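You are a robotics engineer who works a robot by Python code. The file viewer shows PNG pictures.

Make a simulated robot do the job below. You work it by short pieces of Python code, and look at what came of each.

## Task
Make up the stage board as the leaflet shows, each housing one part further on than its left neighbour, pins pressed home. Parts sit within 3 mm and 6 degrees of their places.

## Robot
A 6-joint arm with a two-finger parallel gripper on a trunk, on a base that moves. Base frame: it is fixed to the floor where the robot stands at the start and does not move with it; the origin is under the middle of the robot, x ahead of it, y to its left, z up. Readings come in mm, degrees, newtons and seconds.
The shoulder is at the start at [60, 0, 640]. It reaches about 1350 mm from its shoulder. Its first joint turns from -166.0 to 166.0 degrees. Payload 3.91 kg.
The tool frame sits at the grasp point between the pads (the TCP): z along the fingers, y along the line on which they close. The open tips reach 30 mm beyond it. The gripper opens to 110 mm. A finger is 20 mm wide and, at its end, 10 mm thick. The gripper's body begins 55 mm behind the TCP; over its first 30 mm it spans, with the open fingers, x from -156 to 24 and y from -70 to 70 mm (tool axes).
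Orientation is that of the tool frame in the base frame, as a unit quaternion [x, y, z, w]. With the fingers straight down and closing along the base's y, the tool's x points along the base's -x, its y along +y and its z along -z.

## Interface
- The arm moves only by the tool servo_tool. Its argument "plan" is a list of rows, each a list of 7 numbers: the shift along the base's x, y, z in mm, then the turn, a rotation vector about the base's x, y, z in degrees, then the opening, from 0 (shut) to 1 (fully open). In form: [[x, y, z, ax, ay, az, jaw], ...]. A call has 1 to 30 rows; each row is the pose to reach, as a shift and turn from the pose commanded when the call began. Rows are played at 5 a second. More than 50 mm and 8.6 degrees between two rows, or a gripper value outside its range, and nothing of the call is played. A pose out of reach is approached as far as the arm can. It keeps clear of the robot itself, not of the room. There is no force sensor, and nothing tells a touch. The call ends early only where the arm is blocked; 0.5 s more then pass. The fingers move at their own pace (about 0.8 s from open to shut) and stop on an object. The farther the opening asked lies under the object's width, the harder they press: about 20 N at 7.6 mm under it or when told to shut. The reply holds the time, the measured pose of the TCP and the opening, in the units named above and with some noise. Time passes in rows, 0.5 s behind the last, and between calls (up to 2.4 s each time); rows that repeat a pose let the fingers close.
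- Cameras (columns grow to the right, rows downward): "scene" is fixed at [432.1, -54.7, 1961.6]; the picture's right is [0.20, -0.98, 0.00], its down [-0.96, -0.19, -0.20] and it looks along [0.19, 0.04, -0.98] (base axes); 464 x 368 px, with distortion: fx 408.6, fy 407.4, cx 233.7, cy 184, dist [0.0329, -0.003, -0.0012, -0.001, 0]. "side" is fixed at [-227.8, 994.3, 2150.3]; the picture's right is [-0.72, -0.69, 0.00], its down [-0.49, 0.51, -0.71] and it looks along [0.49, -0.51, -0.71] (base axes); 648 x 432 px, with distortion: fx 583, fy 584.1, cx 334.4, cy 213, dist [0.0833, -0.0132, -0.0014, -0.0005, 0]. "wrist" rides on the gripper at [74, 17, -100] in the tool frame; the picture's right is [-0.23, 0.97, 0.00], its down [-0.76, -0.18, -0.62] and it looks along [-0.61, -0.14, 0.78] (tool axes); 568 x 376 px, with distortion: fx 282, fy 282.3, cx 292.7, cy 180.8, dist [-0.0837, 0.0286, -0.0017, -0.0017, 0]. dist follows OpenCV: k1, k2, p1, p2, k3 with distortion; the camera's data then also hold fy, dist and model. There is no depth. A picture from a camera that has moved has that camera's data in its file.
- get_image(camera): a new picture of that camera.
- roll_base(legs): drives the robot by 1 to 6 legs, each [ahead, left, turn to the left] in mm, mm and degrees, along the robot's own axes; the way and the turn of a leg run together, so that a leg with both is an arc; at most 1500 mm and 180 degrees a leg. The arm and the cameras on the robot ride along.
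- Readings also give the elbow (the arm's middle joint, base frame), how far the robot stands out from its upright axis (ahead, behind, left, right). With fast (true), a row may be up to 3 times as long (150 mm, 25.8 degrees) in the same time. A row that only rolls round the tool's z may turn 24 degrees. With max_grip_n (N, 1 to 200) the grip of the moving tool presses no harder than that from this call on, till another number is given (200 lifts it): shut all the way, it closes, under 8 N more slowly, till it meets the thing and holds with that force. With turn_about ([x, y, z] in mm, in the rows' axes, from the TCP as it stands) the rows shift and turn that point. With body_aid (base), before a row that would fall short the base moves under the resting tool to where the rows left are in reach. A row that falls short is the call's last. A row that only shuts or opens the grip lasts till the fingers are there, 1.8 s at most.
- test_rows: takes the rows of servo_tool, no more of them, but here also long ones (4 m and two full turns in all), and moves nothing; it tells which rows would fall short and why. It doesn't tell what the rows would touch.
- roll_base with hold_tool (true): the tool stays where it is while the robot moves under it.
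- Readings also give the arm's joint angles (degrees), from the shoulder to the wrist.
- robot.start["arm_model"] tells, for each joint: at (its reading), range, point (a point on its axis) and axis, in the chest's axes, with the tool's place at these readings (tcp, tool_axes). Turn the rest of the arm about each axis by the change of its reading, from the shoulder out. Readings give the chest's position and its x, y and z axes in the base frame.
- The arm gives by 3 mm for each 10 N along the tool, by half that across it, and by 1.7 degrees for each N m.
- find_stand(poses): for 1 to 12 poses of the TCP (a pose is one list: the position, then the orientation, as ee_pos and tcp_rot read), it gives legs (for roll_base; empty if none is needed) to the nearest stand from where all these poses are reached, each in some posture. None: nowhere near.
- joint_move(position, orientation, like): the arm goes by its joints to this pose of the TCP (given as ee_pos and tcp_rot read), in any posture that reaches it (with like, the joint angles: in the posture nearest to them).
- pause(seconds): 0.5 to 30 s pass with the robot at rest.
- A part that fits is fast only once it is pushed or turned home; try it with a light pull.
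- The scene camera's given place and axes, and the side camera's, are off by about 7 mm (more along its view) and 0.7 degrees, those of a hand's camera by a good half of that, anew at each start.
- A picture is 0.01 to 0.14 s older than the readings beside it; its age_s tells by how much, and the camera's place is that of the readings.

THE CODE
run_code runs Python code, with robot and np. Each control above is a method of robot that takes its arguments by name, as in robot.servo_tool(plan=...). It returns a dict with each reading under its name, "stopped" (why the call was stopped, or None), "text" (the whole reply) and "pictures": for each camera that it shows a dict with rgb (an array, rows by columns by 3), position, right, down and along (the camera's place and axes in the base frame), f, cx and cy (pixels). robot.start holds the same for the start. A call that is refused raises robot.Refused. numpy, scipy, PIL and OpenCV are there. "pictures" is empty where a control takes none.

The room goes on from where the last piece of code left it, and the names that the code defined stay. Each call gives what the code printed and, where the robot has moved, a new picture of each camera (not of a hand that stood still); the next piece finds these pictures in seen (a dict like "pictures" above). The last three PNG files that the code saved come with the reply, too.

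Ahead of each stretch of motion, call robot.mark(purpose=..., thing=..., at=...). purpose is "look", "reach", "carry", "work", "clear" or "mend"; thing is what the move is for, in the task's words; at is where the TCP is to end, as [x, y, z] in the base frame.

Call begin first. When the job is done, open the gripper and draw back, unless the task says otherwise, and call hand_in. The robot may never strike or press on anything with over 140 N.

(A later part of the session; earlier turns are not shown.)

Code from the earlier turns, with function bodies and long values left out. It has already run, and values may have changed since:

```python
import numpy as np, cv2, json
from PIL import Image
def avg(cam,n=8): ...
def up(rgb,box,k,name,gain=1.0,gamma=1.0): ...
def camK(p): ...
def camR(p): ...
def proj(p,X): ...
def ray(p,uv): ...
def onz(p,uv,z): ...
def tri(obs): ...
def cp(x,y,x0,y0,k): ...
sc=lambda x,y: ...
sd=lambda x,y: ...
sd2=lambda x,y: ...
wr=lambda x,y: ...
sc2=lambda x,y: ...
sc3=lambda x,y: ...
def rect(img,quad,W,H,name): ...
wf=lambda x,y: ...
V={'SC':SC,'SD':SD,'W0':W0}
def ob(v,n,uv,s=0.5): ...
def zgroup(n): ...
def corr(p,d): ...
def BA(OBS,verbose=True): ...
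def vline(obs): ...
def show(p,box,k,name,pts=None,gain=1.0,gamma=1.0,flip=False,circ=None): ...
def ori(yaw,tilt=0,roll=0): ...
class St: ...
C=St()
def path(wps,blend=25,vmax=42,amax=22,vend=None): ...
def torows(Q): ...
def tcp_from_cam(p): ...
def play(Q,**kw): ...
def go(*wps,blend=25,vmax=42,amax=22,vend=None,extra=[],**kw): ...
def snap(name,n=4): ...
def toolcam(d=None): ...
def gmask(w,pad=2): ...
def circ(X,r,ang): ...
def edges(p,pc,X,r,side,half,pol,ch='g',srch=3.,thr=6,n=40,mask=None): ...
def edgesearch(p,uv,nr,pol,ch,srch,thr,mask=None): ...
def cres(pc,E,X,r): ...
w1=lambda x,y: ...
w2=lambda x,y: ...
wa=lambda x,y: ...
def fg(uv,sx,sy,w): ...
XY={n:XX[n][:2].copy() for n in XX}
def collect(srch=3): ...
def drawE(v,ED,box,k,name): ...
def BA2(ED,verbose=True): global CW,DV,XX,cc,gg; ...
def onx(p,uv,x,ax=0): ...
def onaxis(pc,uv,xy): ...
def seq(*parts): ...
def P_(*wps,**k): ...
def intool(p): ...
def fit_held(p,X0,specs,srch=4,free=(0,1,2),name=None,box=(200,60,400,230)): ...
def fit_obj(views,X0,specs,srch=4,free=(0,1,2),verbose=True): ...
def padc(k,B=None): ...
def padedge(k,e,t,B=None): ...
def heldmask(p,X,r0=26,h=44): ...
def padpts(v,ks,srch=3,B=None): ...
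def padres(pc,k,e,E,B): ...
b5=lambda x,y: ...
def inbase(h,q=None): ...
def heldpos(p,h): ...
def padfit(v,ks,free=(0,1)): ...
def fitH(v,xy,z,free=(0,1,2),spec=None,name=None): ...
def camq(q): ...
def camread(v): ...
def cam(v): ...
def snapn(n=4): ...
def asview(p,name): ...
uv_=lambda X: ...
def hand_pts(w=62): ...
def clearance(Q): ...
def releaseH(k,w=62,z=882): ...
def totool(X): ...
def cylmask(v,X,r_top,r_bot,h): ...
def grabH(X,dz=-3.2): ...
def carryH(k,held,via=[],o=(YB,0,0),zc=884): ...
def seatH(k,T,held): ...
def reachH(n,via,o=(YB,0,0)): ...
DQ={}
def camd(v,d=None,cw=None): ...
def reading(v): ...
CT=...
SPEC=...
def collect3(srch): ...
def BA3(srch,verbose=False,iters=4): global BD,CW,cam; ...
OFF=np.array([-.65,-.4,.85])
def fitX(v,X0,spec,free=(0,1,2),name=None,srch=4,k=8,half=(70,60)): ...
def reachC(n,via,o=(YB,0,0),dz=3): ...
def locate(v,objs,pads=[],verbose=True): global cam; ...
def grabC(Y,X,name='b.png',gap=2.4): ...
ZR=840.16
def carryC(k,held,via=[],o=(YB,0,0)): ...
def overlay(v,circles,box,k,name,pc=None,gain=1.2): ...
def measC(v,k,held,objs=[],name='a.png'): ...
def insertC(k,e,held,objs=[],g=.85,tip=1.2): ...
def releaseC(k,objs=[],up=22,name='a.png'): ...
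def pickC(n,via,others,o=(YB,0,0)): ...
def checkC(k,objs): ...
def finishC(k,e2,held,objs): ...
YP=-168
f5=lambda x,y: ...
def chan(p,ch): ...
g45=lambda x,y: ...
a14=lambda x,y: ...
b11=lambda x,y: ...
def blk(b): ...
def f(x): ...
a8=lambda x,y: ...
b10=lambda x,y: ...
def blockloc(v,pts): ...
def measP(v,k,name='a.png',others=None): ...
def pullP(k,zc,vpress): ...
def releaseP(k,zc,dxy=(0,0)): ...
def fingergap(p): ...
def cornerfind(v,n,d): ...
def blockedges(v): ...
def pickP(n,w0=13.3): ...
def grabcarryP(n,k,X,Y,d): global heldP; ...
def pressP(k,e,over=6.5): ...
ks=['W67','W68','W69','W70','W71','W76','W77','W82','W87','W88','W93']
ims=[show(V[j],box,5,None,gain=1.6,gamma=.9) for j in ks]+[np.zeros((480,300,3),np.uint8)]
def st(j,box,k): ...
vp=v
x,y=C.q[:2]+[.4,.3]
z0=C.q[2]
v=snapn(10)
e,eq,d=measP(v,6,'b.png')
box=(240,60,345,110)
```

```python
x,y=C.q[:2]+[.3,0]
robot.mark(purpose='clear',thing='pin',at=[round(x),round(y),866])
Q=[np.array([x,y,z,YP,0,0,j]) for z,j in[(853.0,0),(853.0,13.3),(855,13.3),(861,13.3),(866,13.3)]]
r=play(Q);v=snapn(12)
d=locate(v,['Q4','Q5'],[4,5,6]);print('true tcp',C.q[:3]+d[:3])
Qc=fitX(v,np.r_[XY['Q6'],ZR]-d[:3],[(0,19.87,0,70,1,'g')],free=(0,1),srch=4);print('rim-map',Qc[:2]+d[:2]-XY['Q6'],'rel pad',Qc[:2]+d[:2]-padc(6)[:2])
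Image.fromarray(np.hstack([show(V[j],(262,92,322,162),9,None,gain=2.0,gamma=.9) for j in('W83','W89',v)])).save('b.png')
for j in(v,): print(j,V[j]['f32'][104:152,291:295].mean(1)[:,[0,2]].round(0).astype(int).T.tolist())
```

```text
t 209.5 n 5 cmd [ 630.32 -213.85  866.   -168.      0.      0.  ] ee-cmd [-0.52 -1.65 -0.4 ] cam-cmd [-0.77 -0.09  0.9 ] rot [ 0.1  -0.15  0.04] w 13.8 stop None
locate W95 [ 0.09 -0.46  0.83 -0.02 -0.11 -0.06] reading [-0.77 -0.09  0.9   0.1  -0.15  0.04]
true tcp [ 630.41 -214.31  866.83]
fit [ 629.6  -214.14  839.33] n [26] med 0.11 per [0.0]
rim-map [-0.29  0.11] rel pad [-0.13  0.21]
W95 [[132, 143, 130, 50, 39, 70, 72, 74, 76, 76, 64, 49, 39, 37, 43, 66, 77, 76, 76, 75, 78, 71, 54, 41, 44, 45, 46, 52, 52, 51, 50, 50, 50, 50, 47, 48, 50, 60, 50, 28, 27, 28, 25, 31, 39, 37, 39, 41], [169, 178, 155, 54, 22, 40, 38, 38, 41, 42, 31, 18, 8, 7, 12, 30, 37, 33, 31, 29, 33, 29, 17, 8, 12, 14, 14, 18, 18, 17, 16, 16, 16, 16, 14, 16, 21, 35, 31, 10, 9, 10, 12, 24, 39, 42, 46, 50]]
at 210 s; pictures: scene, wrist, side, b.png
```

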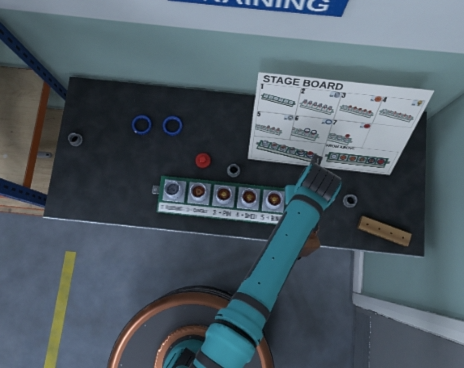

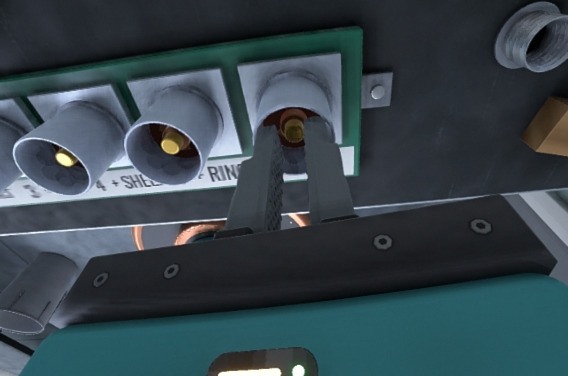

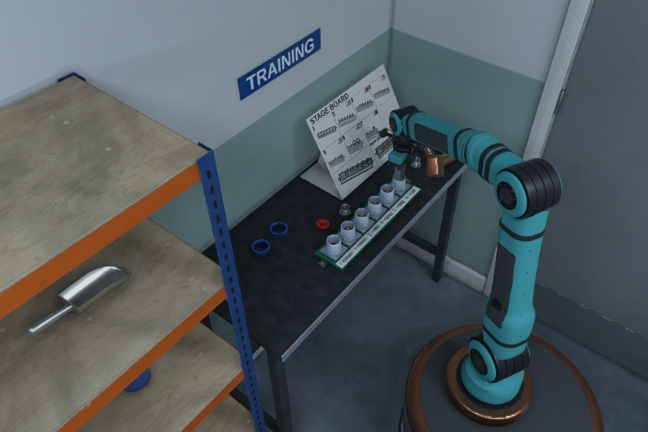

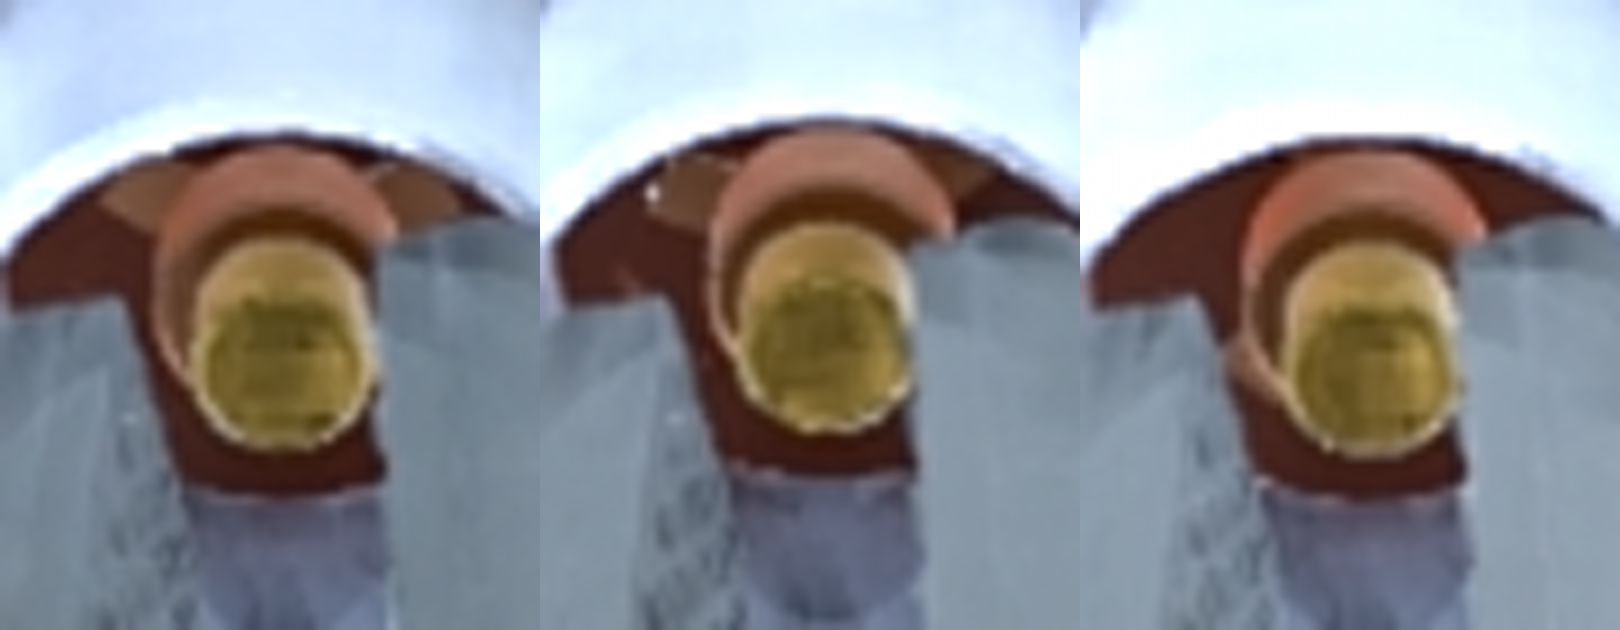

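```python
XY['Q6']=Qc[:2]+d[:2]
x,y=C.q[:2]+[-.4,0]
robot.mark(purpose='work',thing='pin',at=[round(x),round(y),861])
Q=[np.r_[C.q,0]]+[np.array([x,y,z,YP,0,0,0]) for z in(864,860.5,856.5,853.5,852)]
r=play(Q);v=snapn(8)
d=locate(v,['Q4','Q5'],[4,5,6]);print('true tcp',C.q[:3]+d[:3])
# shell Sc from the views taken at housing 6
print(CT,SPEC)
for j in('W92','W95',v):
    print(j,proj(camd(j,DQ[j]),np.r_[XY['Sc'],803.2]))
Image.fromarray(np.hstack([show(V[j],(468,0,568,100),7,None,gain=1.5,gamma=.9) for j in('W92','W95')])).save('a.png')
```

```text
t 211.2 n 6 cmd [ 629.92 -213.85  852.   -168.      0.      0.  ] ee-cmd [-2.62 -1.05 10.1 ] cam-cmd [-2.34 -0.38 10.25] rot [ 0.16 -0.34  0.05] w 0.0 stop None
locate W96 [-0.9  -0.42  9.67  0.07 -0.24 -0.04] reading [-2.34 -0.38 10.25  0.16 -0.34  0.05]
true tcp [ 629.02 -214.27  861.67]
{'Hro': [np.float64(821.9829040673034), np.float64(21.82384225379495)], 'Hri': [np.float64(821.9789463978279), np.float64(19.8688713166586)], 'Qro': [np.float64(840.1621003489007), np.float64(21.820517260156315)], 'Qri': [np.float64(840.1628088298571), np.float64(19.87323504952802)], 'Ctop': [np.float64(785.1796723060087), np.float64(19.096509295731437)], 'Cbos': [np.float64(793.2521786979993), np.float64(7.6861610448114)], 'Chol': [np.float64(793.2933471870872), np.float64(4.0570356203204385)], 'Rto': [np.float64(789.8677658504856), np.float64(28.17116641542335)], 'Rti': [np.float64(789.8466052634819), np.float64(23.07680740897787)], 'Rbo': [np.float64(778.3408255394493), np.float64(28.15393753007277)], 'Sto': [np.float64(803.1617340488722), np.float64(14.92467925660381)], 'Sfl': [np.float64(781.4334115889416), np.float64(19.26292848675527)], 'Kd': [np.float64(786.6152559019032), np.float64(22.36043923399883)], 'Kk': [797.0, 9.0]} {'Hro':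 [(180, 75, -1, 'g')], 'Hri': [(0, 55, 1, 'g')], 'Qro': [(180, 40, -1, 'g')], 'Qri': [(0, 55, 1, 'g')], 'Ctop': [(180, 85, -1, 'R'), (0, 70, -1, 'R')], 'Cbos': [(0, 80, -1, 'G'), (180, 70, -1, 'G')], 'Chol': [(0, 90, 1, 'G')], 'Rto': [(180, 80, -1, 'B')], 'Rti': [(0, 60, 1, 'B')], 'Rbo': [(0, 60, -1, 'B')], 'Sto': [(180, 80, -1, 'g')], 'Sfl': [(0, 80, -1, 'g')], 'Kd': [(180, 80, -1, 'k'), (0, 80, -1, 'k')], 'Kk': []}
W92 [[535.62  45.59]]
W95 [[548.26  49.3 ]]
W96 [[556.69  49.25]]
at 211 s; pictures: scene, wrist, side, a.png
```

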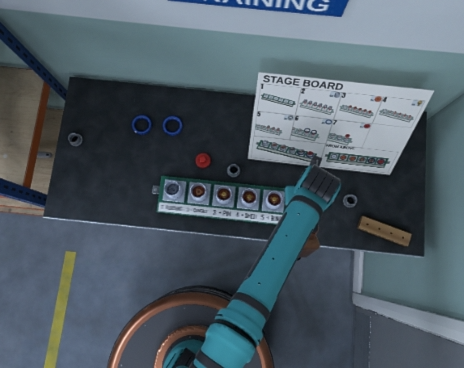

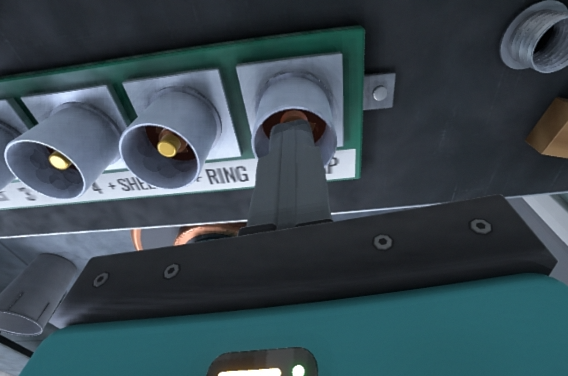

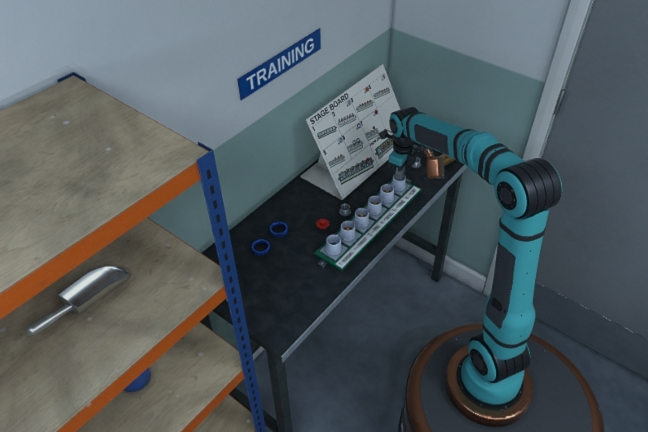

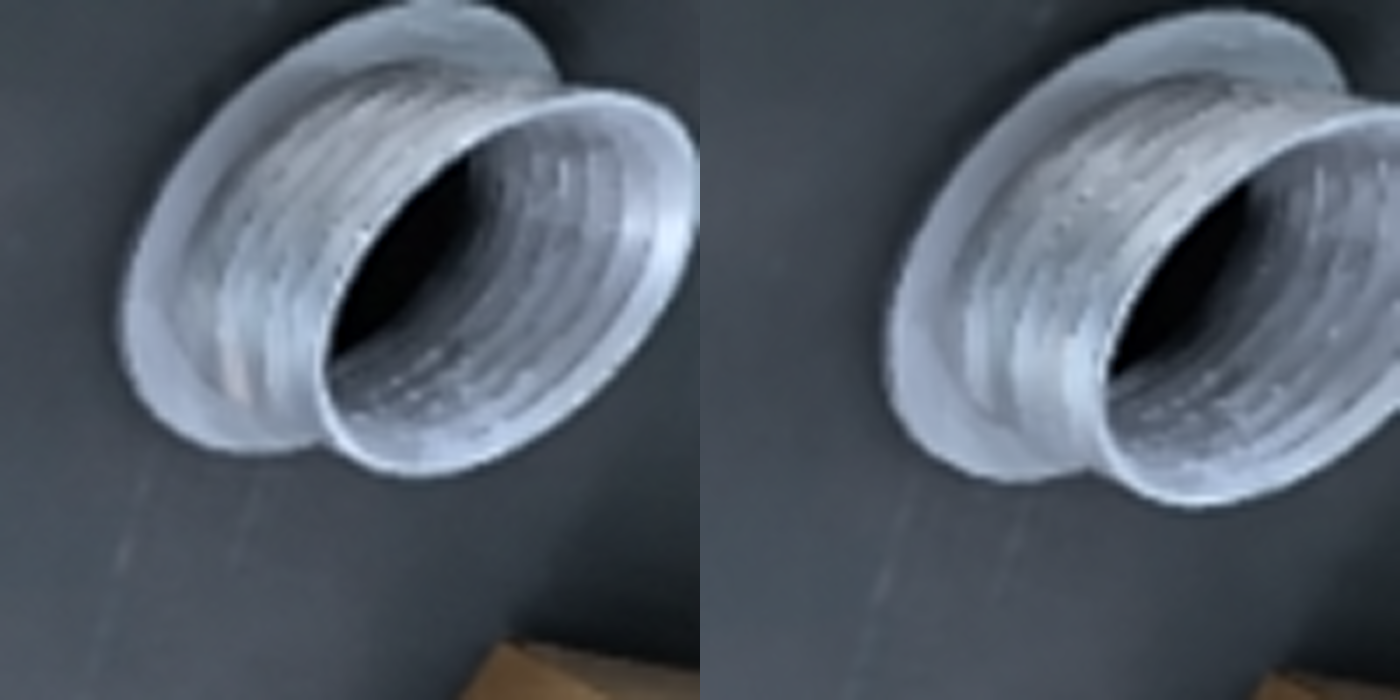

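```python
X0=onz(camd('W92',DQ['W92']),np.array([[468+515/7-.5,283/7-.5]]),803.2);print(X0)
SS=[(0,14.92,180,80,-1,'g'),(-21.73,19.26,0,80,-1,'g')]
for j in('W92','W95','W96'):
    X,E=fit_obj([(V[j],camd(j,DQ[j]))],np.ravel(X0),SS,4,(0,1))
XY['Sc']=X[:2].copy()
```

```text
[ 670.98 -363.39  803.2 ]
fit [ 670.08 -362.57  803.2 ] n [26, 33] med 0.12 per [-0.0, -0.01]
fit [ 670.2  -362.54  803.2 ] n [15, 34] med 0.11 per [-0.12, -0.05]
fit [ 670.16 -362.37  803.2 ] n [10, 33] med 0.12 per [-0.12, -0.0]
at 211 s; pictures: none, as the robot has not moved
```

```python
XY['Sc']=np.array([670.15,-362.5]);ZS=803.16;TIP=30.7;GS=5.0
X=np.r_[XY['Sc'],ZS]-OFF;T=X+[0,0,TIP-GS];x,y=C.q[:2]
robot.mark(purpose='reach',thing='shell',at=[round(a) for a in T])
Q=path([(x,y,880,YP,0,0,0),(x,y,892,YP,0,0,8),(x+12,y-55,892,YP,0,0,30),(T[0],T[1]+8,868,YP,0,0,44),(T[0],T[1],T[2]+22,YP,0,0,44),(T[0],T[1],T[2]+3,YP,0,0,44)],blend=15,vend=8);print(clearance(Q))
print(np.round(Q,1))
```

```text
{'wall': 210, 'rack': 721, 'rwall': 170, 'leaf': 78}
[[ 629.9 -213.8  864.  -168.     0.     0.     0. ]
 [ 631.5 -221.1  891.4 -168.     0.     0.    10.5]
 [ 640.2 -260.4  891.8 -168.     0.     0.    26.5]
 [ 651.7 -297.6  883.9 -168.     0.     0.    34.7]
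 [ 662.3 -329.1  875.  -168.     0.     0.    39.9]
 [ 670.  -353.   865.6 -168.     0.     0.    43.6]
 [ 670.8 -361.4  848.3 -168.     0.     0.    44. ]
 [ 670.8 -362.1  836.  -168.     0.     0.    44. ]
 [ 670.8 -362.1  831.  -168.     0.     0.    44. ]]
at 211 s; pictures: none, as the robot has not moved
```

```python
Q=[np.array([x,y,z,YP,0,0,0]) for z in(860,873)]+[np.array([x+.6,y-3,888,YP,0,0,4]),np.array([x+5,y-25,893,YP,0,0,17])]+[np.array(q) for q in[(642,-269,891,YP,0,0,29),(653.5,-304,882.5,YP,0,0,36),(663.5,-333,874,YP,0,0,41),(670,-353.5,864.5,YP,0,0,44),(T[0],T[1]+.7,848.3,YP,0,0,44),(T[0],T[1],836,YP,0,0,44),(T[0],T[1],T[2]+3,YP,0,0,44)]]
play(Q);v=snapn(4)
SS=[(0,14.92,180,60,-1,'g'),(-21.73,19.26,0,70,-1,'g')]
Y=fitX(v,X,SS,name='c.png',srch=4,k=8,half=(70,60));print('seen-map',Y-X,'reading',reading(v))
Y2=fitX(v,np.r_[X[:2],ZS-reading(v)[2]],SS,free=(0,1));print(Y2-X)
```

```text
t 213.8 n 11 cmd [ 670.8  -362.1   831.01 -168.      0.      0.  ] ee-cmd [-2.7  -2.5   0.89] cam-cmd [-2.79 -1.81  2.34] rot [-0.29  0.04  0.03] w 43.8 stop None
fit [ 671.41 -360.32  800.5 ] n [40, 40] med 0.13 per [0.11, -0.0]
seen-map [ 0.61  1.78 -1.81] reading [-2.79 -1.81  2.34 -0.29  0.04  0.03]
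fit [ 671.57 -360.32  800.82] n [40, 40] med 0.13 per [0.0, -0.12]
[ 0.77  1.78 -1.49]
at 214 s; pictures: scene, wrist, side, c.png
```

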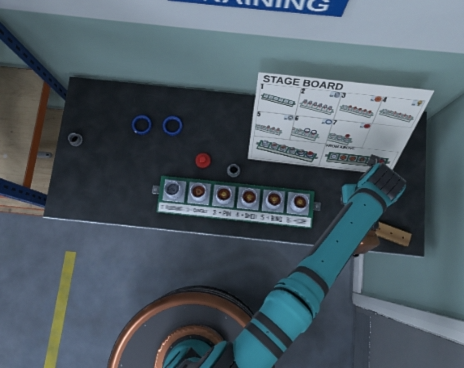

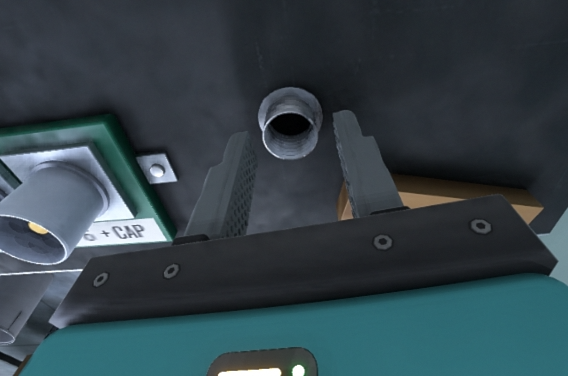

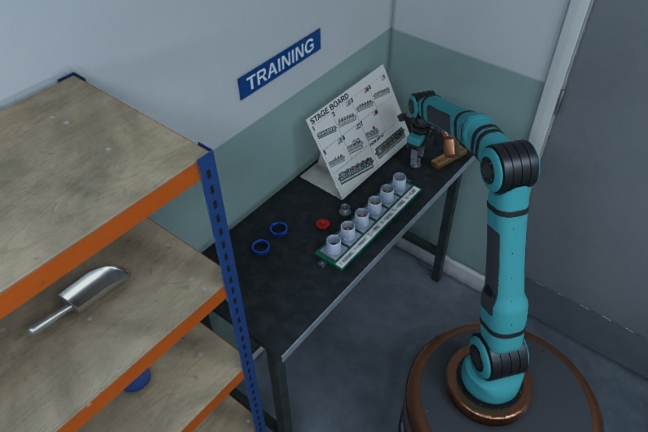

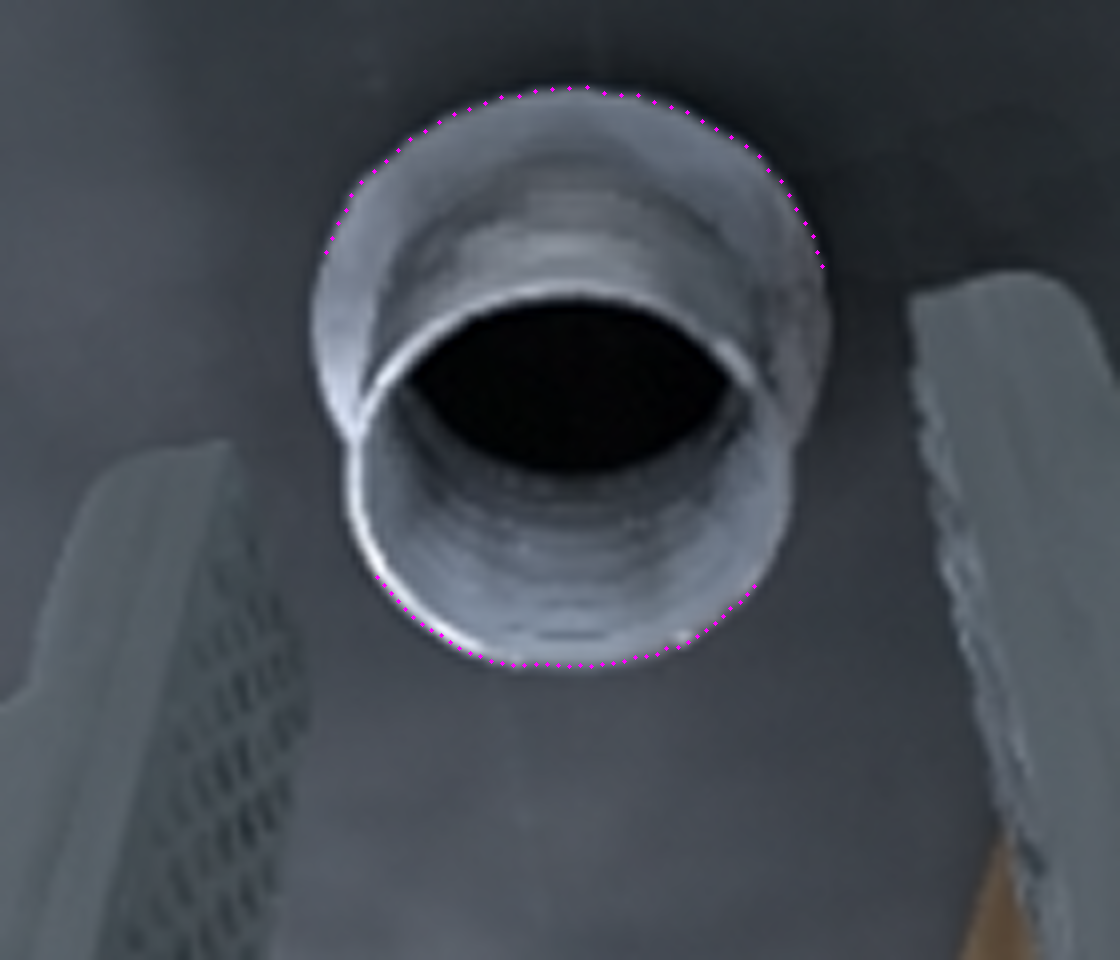

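```python
Y=.5*(Y+Y2);T=X+.85*(Y-X)+[0,0,TIP-GS]
r=play(seq(P_((*T,YP,0,0,41),amax=4),('jaw',0)));v=snapn(4)
SH=[(0,14.92,180,40,-1,'g'),(-21.73,19.26,0,60,-1,'g')]
h0=fit_held(V[v],[0,0,-(TIP-GS)],SH,srch=3,name='c.png',box=(230,70,360,190));print(h0,'z from reading',ZS-C.q[2]-reading(v)[2])
```

```text
t 215.3 n 3 cmd [ 671.39 -360.59  826.61 -168.      0.      0.  ] ee-cmd [-1.99 -2.81  1.19] cam-cmd [-1.15 -1.5   1.2 ] rot [-0.11  0.08 -0.04] w 28.1 stop None
fit [ -0.94   0.05 -24.74] n [39, 40] med 0.15 per [0.01, 0.02]
[ -0.94   0.05 -24.74] z from reading -24.650227276883243
at 215 s; pictures: scene, wrist, side, c.png
```

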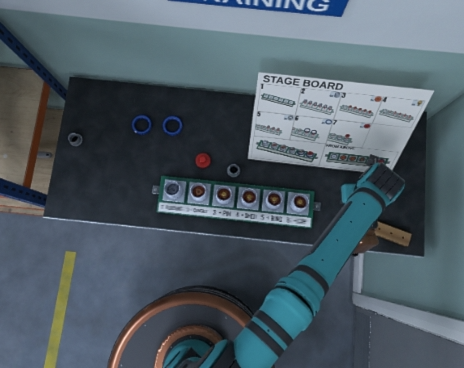

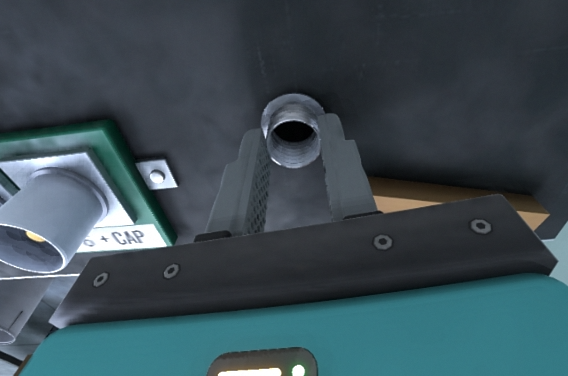

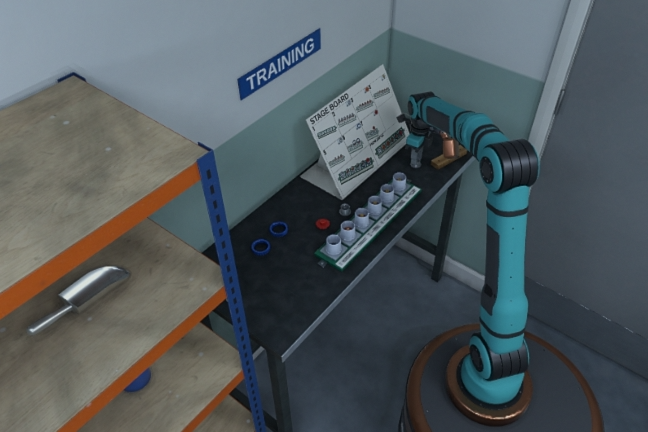

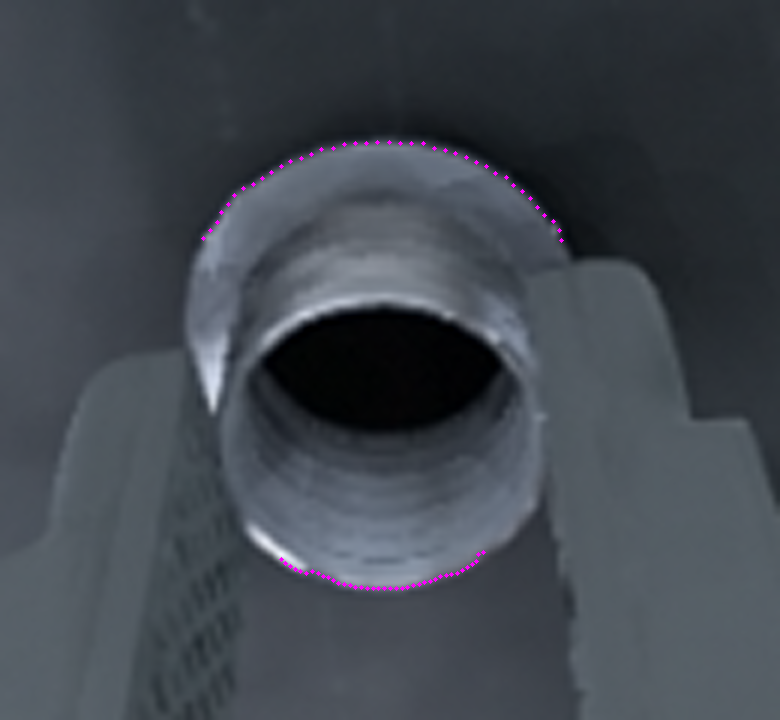

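```python
def measS(v,k,held,name='a.png',rim=True):
    Y=C.q[:3]+inbase(held);V[v]['mask']=cylmask(v,Y-[0,0,21.7],19.3,19.3,3)
    objs=['Q%d'%j for j in range(max(1,k-2),min(6,k+2)+1) if j!=k]
    d=locate(v,objs,list(range(max(1,k-2),min(6,k+2)+1)));Qc=np.r_[XY['Q%d'%k],ZR]-d[:3]
    e=Y-Qc;print('shell top minus rim centre',e,'true tcp',C.q[:3]+d[:3])
    overlay(v,[(Qc,19.87,(0,255,0)),(Qc,21.82,(0,255,0)),(Y,14.92,(255,0,255)),(Y-[0,0,21.73],19.26,(0,255,255))],(240,70,350,180),10,name)
    return e,d
heldS=h0.copy()
H=np.r_[XY['Q6'],ZR+24.7+3]-OFF-inbase(heldS);x,y=C.q[:2]
robot.mark(purpose='carry',thing='shell',at=[round(H[0]),round(H[1]),873])
Q=path([(x,y,870,YP,0,0,0),(x-12,y+45,907,YP,0,0,0),(H[0],H[1],910,YP,0,0,0),(*H,YP,0,0,0)],blend=18,vend=7);print(clearance(Q));play(Q);v=snapn(6)
h1=fit_held(V[v],heldS,[(0,14.92,180,40,-1,'g'),(0,14.0,0,50,1,'g')],srch=2,free=(0,1));print(h1)
e,d=measS(v,6,heldS)
```

```text
{'wall': 209, 'rack': 721, 'rwall': 172, 'leaf': 82}
t 217.5 n 9 cmd [ 631.27 -214.04  891.75 -168.      0.      0.  ] ee-cmd [-2.27 -3.36  0.85] cam-cmd [-1.71 -2.82 -0.13] rot [-0.14  0.24  0.13] w 28.1 stop None
fit [ -1.12   0.46 -24.74] n [38, 39] med 0.33 per [-0.32, -0.27]
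[ -1.12   0.46 -24.74]
locate W99 [-0.4  -2.54  0.12 -0.21  0.16 -0.  ] reading [-1.71 -2.82 -0.13 -0.14  0.24  0.13]
shell top minus rim centre [ 0.25 -2.14 26.97] true tcp [ 630.86 -216.58  891.86]
at 218 s; pictures: scene, wrist, side, a.png
```

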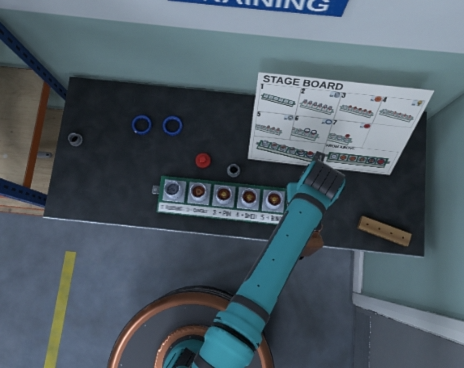

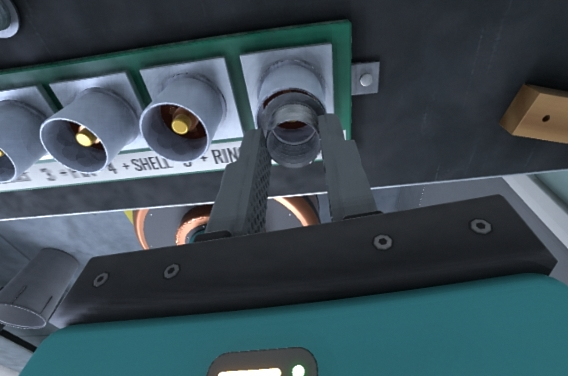

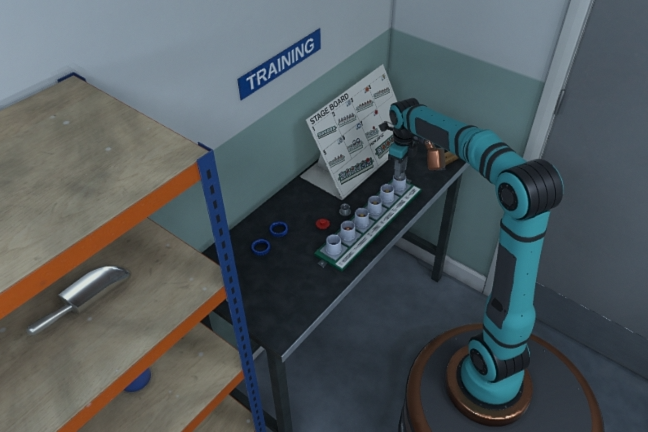

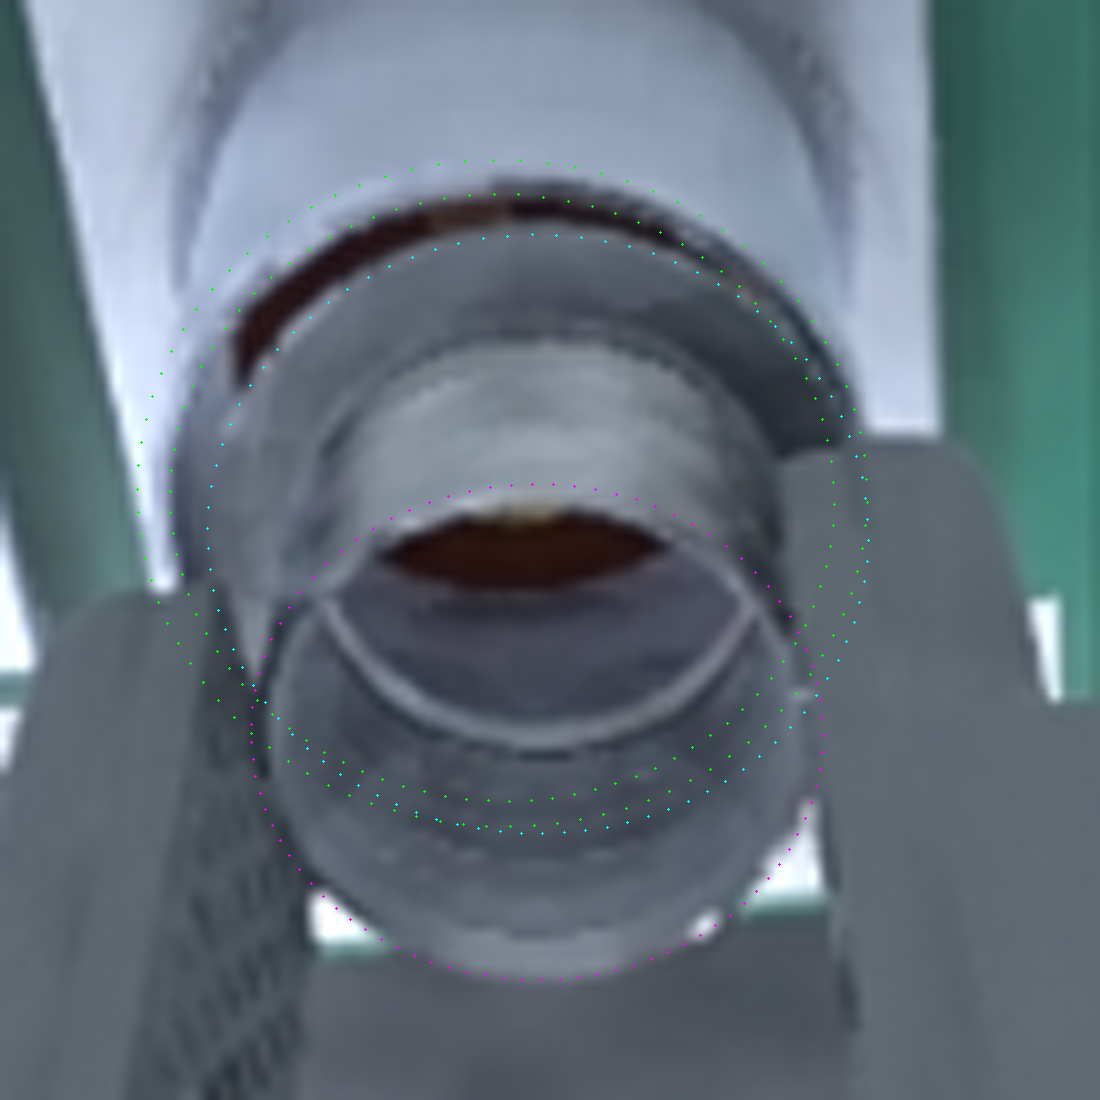

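```python
def insertS(k,e,held,d,g=.85,tip=1.5):
    x,y=C.q[:2]-g*e[:2];z0=C.q[2];z1=ZR+tip+TIP-d[2];o=C.q[3:].copy()
    play([np.array([x,y,z0+(z1-z0)*f,*o,0]) for f in(.02,.14,.4,.68,.9,1)])
    v=snapn(6);return (v,)+measS(v,k,held,'b.png')
v,e,d=insertS(6,e,heldS,d)
```

```text
t 219.1 n 6 cmd [ 631.05 -212.22  872.24 -168.      0.      0.  ] ee-cmd [-2.95 -1.88  2.06] cam-cmd [-2.83 -1.48  1.73] rot [-0.15  0.21  0.07] w 28.1 stop None
locate W100 [-1.39 -1.89  1.37 -0.21  0.13 -0.04] reading [-2.83 -1.48  1.73 -0.15  0.21  0.07]
shell top minus rim centre [-0.95  0.33  8.72] true tcp [ 629.67 -214.11  873.62]
at 219 s; pictures: scene, wrist, side, b.png
```

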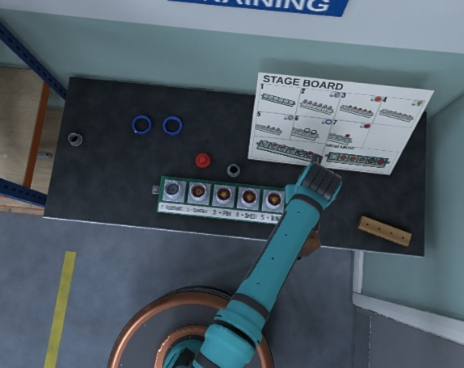

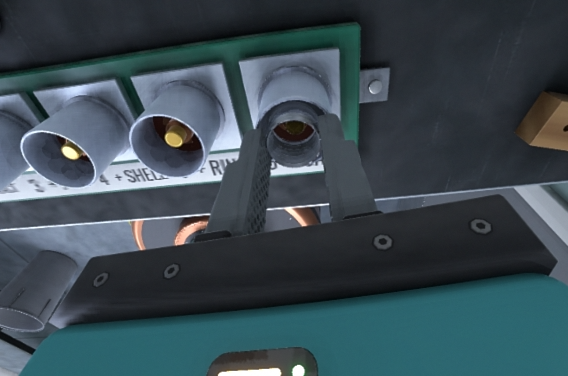

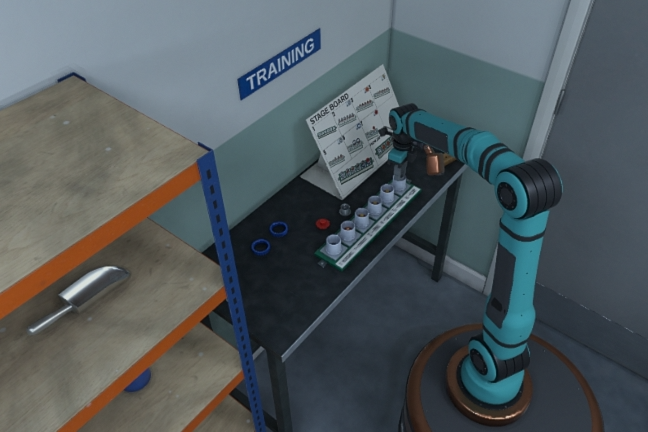

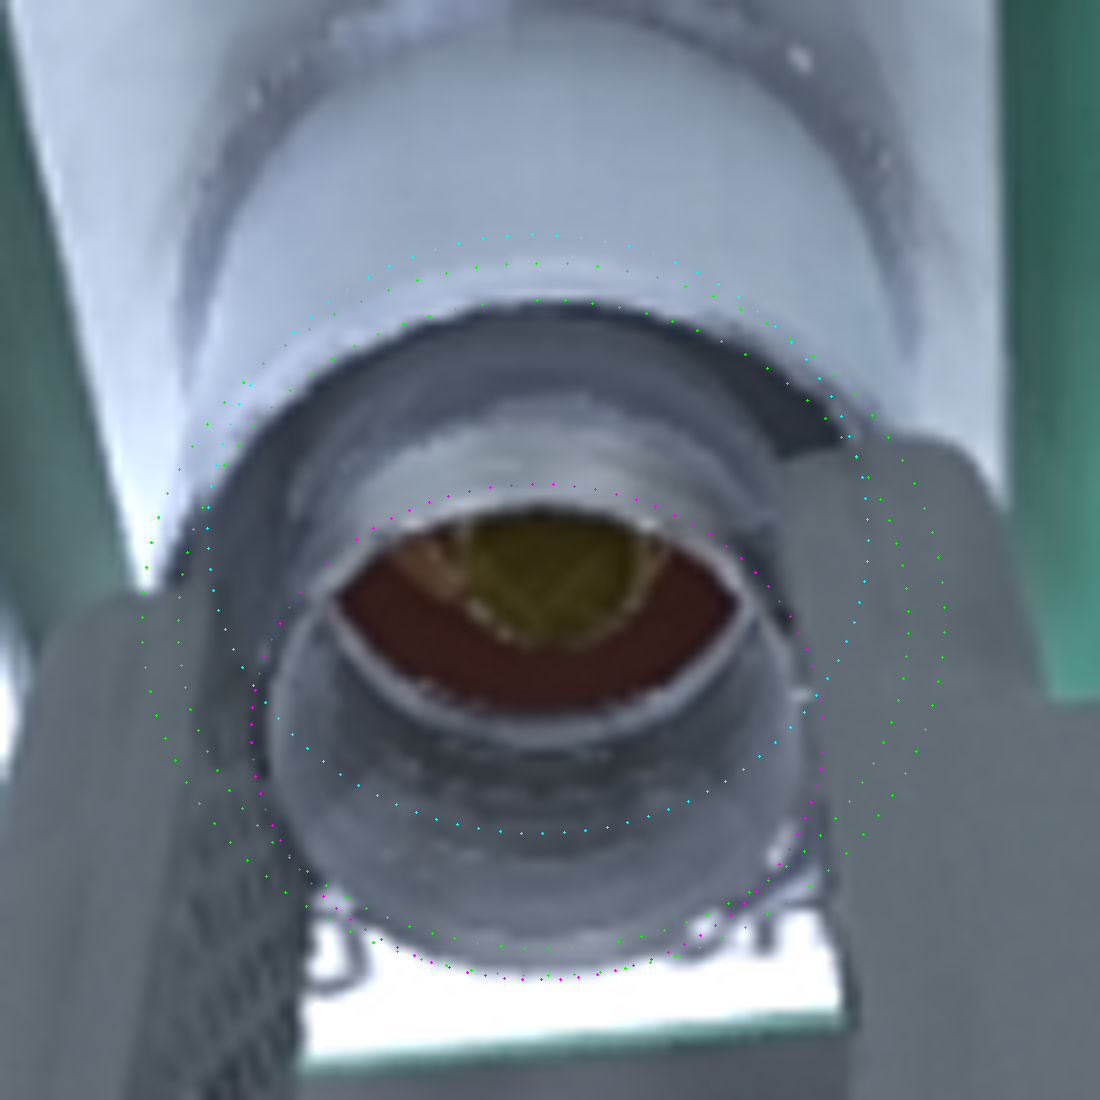

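```python
def releaseS(k,e,d,tip=1.3):
    x,y=C.q[:2]-.6*e[:2];z=min(C.q[2],ZR+tip+TIP-d[2]);o=C.q[3:].copy()
    robot.mark(purpose='clear',thing='shell',at=[round(x),round(y),round(z+8)])
    play([np.array([x,y,z,*o,0]),np.array([x,y,z,*o,40]),np.array([x,y,z+2,*o,42]),np.array([x,y,z+8,*o,44])])
    return checkS(k)
def checkS(k):
    v=snapn(6);objs=['Q%d'%j for j in range(max(1,k-2),min(6,k+2)+1) if j!=k]
    d=locate(v,objs,list(range(max(1,k-2),min(6,k+2)+1)))
    Qc=fitX(v,np.r_[XY['Q%d'%k],ZR]-d[:3],[(0,19.87,0,70,1,'g')],free=(0,1),srch=2.5);print('rim-map',Qc[:2]+d[:2]-XY['Q%d'%k],'rel pad',Qc[:2]+d[:2]-padc(k)[:2])
    overlay(v,[(Qc,19.87,(0,255,0)),(Qc,21.82,(0,255,0)),(Qc-[0,0,1.1],14.92,(255,0,255))],(240,70,350,180),10,'b.png',gain=1.5)
    return v,d,Qc
v,d,Qc=releaseS(6,e,d)
```

```text
t 220.6 n 4 cmd [ 631.62 -212.42  878.79 -168.      0.      0.  ] ee-cmd [-2.12 -2.28  1.21] cam-cmd [-0.15 -2.56  1.09] rot [-0.07 -0.17  0.16] w 44.4 stop None
locate W101 [-0.68 -1.98  1.11 -0.12 -0.11  0.04] reading [-0.15 -2.56  1.09 -0.07 -0.17  0.16]
fit [ 630.16 -213.03  839.05] n [39] med 0.11 per [0.02]
rim-map [-0.2  -0.42] rel pad [-0.33 -0.21]
at 221 s; pictures: scene, wrist, side, b.png
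```

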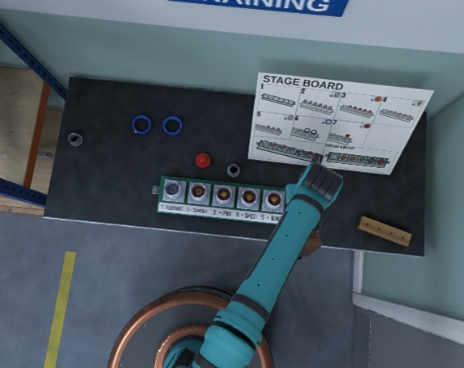

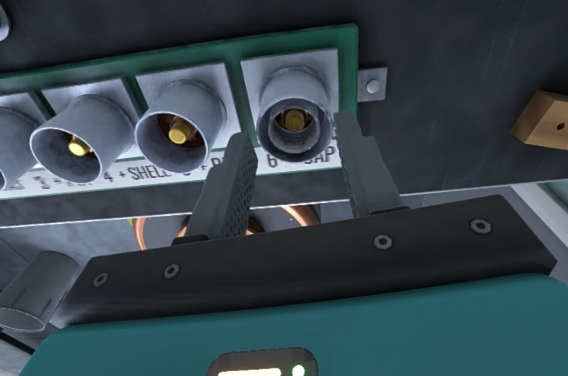

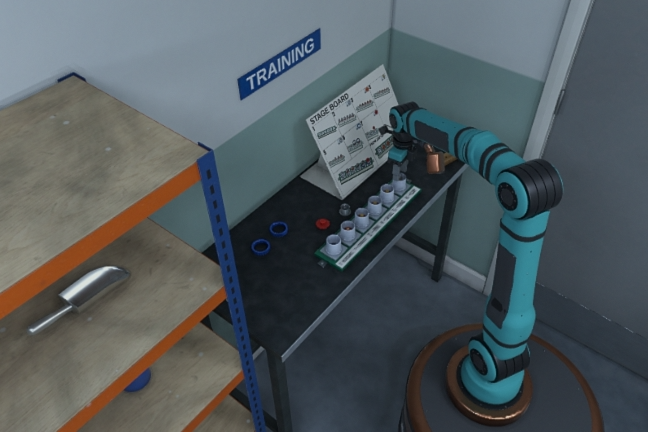

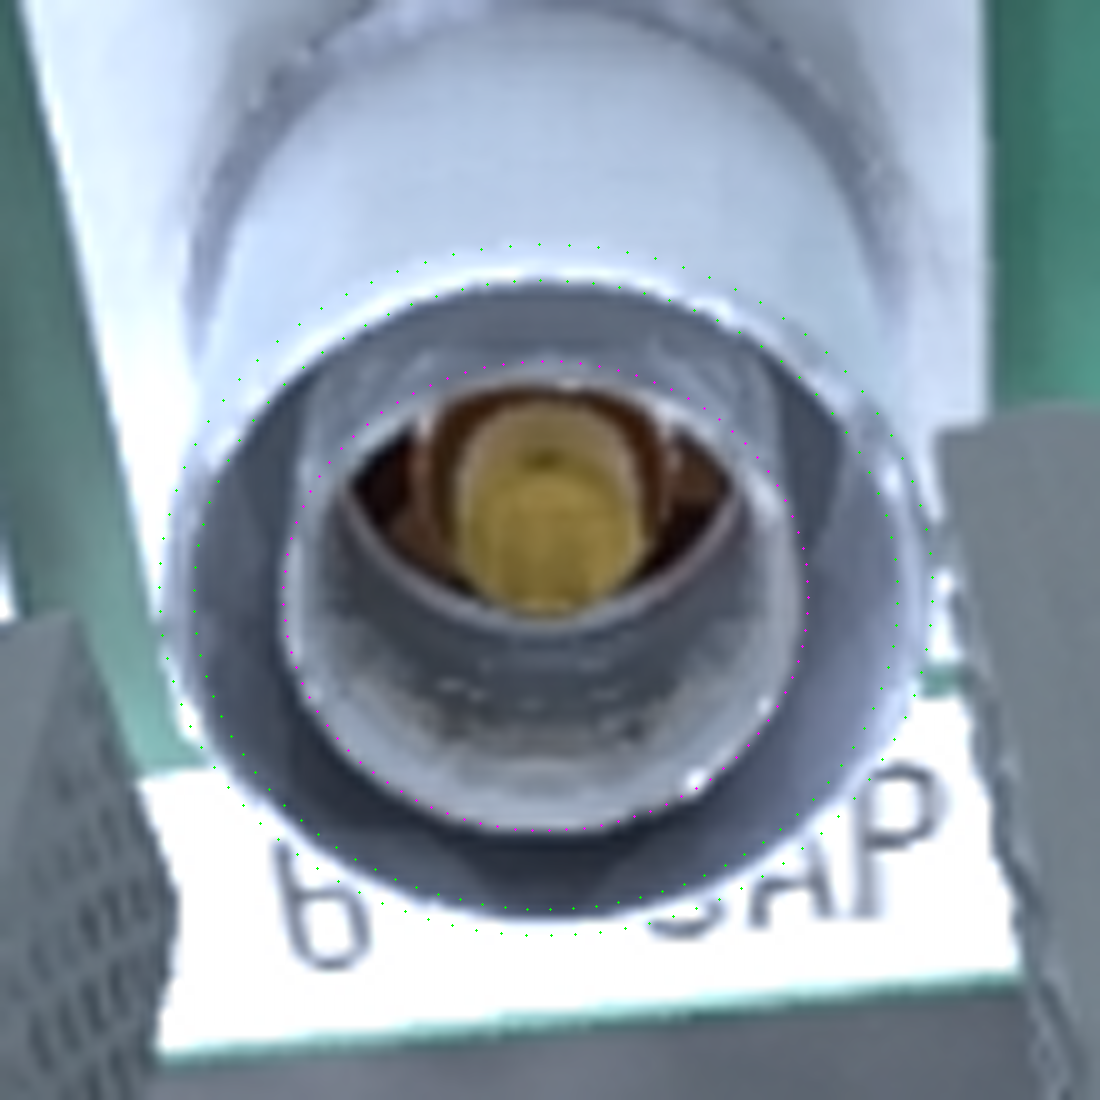

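```python
XY['Q6']=Qc[:2]+d[:2]
def hoverS(n,yaw,via):
    X=np.r_[XY[n],ZS]-OFF;T=X+[0,0,TIP-GS]
    robot.mark(purpose='reach',thing='shell',at=[round(a) for a in T])
    Q=path([*via,(T[0],T[1],T[2]+24,yaw,0,0,44),(T[0],T[1],T[2]+3,yaw,0,0,44)],blend=20,vend=8);cl=clearance(Q);print(cl);assert min(cl.values())>15
    play(Q);v=snapn(4)
    Y=fitX(v,X,SS,name='c.png',srch=4,k=7,half=(70,60));rd=reading(v);print('seen-map',Y-X,'reading',rd)
    Y2=fitX(v,np.r_[Y[:2],ZS-rd[2]],SS,free=(0,1));print(Y2-X)
    return X,.5*(Y+Y2)
x,y=C.q[:2];YS=-125
X,Y=hoverS('Sb',YS,[(x+3,y+12,892,-165,0,0,44),(682,-45,888,-130,0,0,44),(690.7,-12,868,YS,0,0,44)])
```

```text
{'wall': 164, 'rack': 514, 'rwall': 333, 'leaf': 27}
t 223.2 n 10 cmd [ 690.75  -10.86  831.01 -125.      0.      0.  ] ee-cmd [-1.95 -1.94  1.89] cam-cmd [-2.32 -1.81  1.22] rot [-0.21  0.04 -0.37] w 44.4 stop None
fit [691.03 -10.15 801.36] n [40, 40] med 0.11 per [-0.02, -0.0]
seen-map [ 0.28  0.71 -0.95] reading [-2.32 -1.81  1.22 -0.21  0.04 -0.37]
fit [691.25  -9.95 801.94] n [40, 40] med 0.13 per [-0.13, -0.12]
[ 0.5   0.91 -0.37]
at 223 s; pictures: scene, wrist, side, c.png
```

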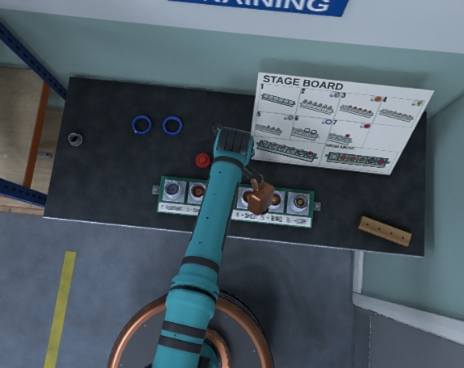

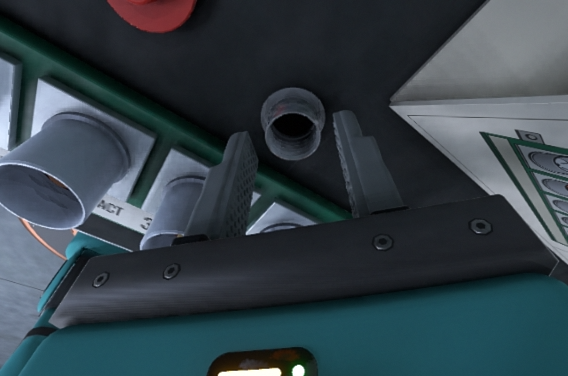

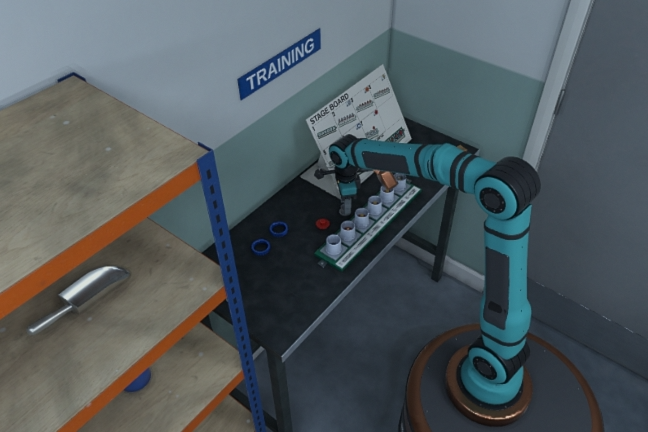

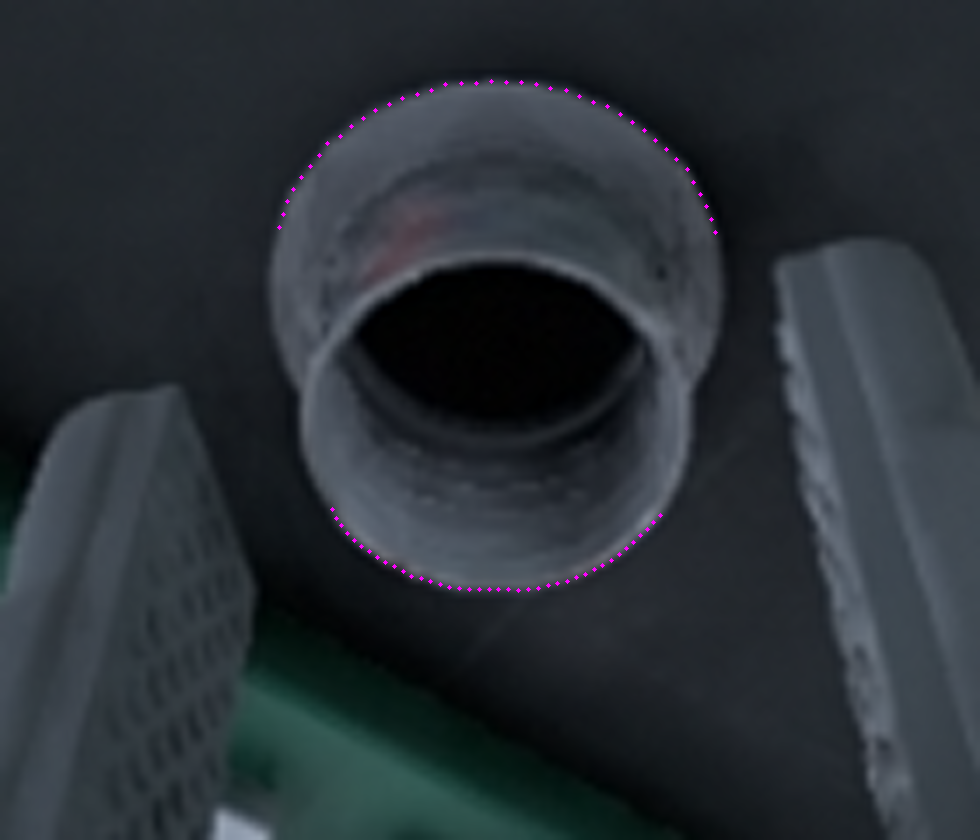

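```python
def grabS(X,Y):
    T=X+.85*(Y-X)+[0,0,TIP-GS];o=C.q[3:].copy()
    r=play(seq(P_((*T,*o,41),amax=4),('jaw',0)));assert 26<r['width']<31;v=snapn(4)
    h0=fit_held(V[v],[0,0,-(TIP-GS)],SH,srch=3,name='c.png',box=(230,70,360,190));print(h0,'z from reading',ZS-C.q[2]-reading(v)[2])
    return h0
def carryS(k,held,via,yaw):
    H=np.r_[XY['Q%d'%k],ZR+24.7+3]-OFF-inbase(held,np.r_[0,0,0,yaw,0,0])
    robot.mark(purpose='carry',thing='shell',at=[round(H[0]),round(H[1]),873])
    Q=path([*via,(H[0],H[1],910,yaw,0,0,0),(*H,yaw,0,0,0)],blend=18,vend=7);cl=clearance(Q);print(cl);assert min(cl.values())>15
    play(Q);v=snapn(6)
    print('held now',fit_held(V[v],held,[(0,14.92,180,40,-1,'g'),(0,14.0,0,50,1,'g')],srch=2,free=(0,1)))
    return measS(v,k,held)
heldS=grabS(X,Y);x,y=C.q[:2]
e,d=carryS(5,heldS,[(x,y,880,YS,0,0,0),(x-12,y-22,909,YS,0,0,0)],YS)
```

```text
t 224.3 n 3 cmd [ 691.08  -10.17  827.45 -125.      0.      0.  ] ee-cmd [-2.78 -2.43  1.05] cam-cmd [-1.44 -1.74  0.49] rot [-0.25  0.21  0.21] w 28.1 stop None
fit [ -0.64   0.19 -24.95] n [39, 40] med 0.12 per [0.0, 0.01]
[ -0.64   0.19 -24.95] z from reading -24.777304184681043
{'wall': 164, 'rack': 513, 'rwall': 314, 'leaf': 42}
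t 226.5 n 9 cmd [ 623.86 -141.64  891.96 -125.      0.      0.  ] ee-cmd [-3.46 -0.96  0.84] cam-cmd [-2.45 -1.48  0.44] rot [-0.27  0.16  0.18] w 28.1 stop None
fit [ -0.91   0.38 -24.95] n [19, 38] med 0.5 per [0.62, 0.07]
held now [ -0.91   0.38 -24.95]
locate W104 [-2.52 -1.16  0.19 -0.29  0.19  0.1 ] reading [-2.45 -1.48  0.44 -0.27  0.16  0.18]
shell top minus rim centre [-1.87 -0.76 27.04] true tcp [ 621.34 -142.8   892.15]
at 227 s; pictures: scene, wrist, side, c.png, a.png
```

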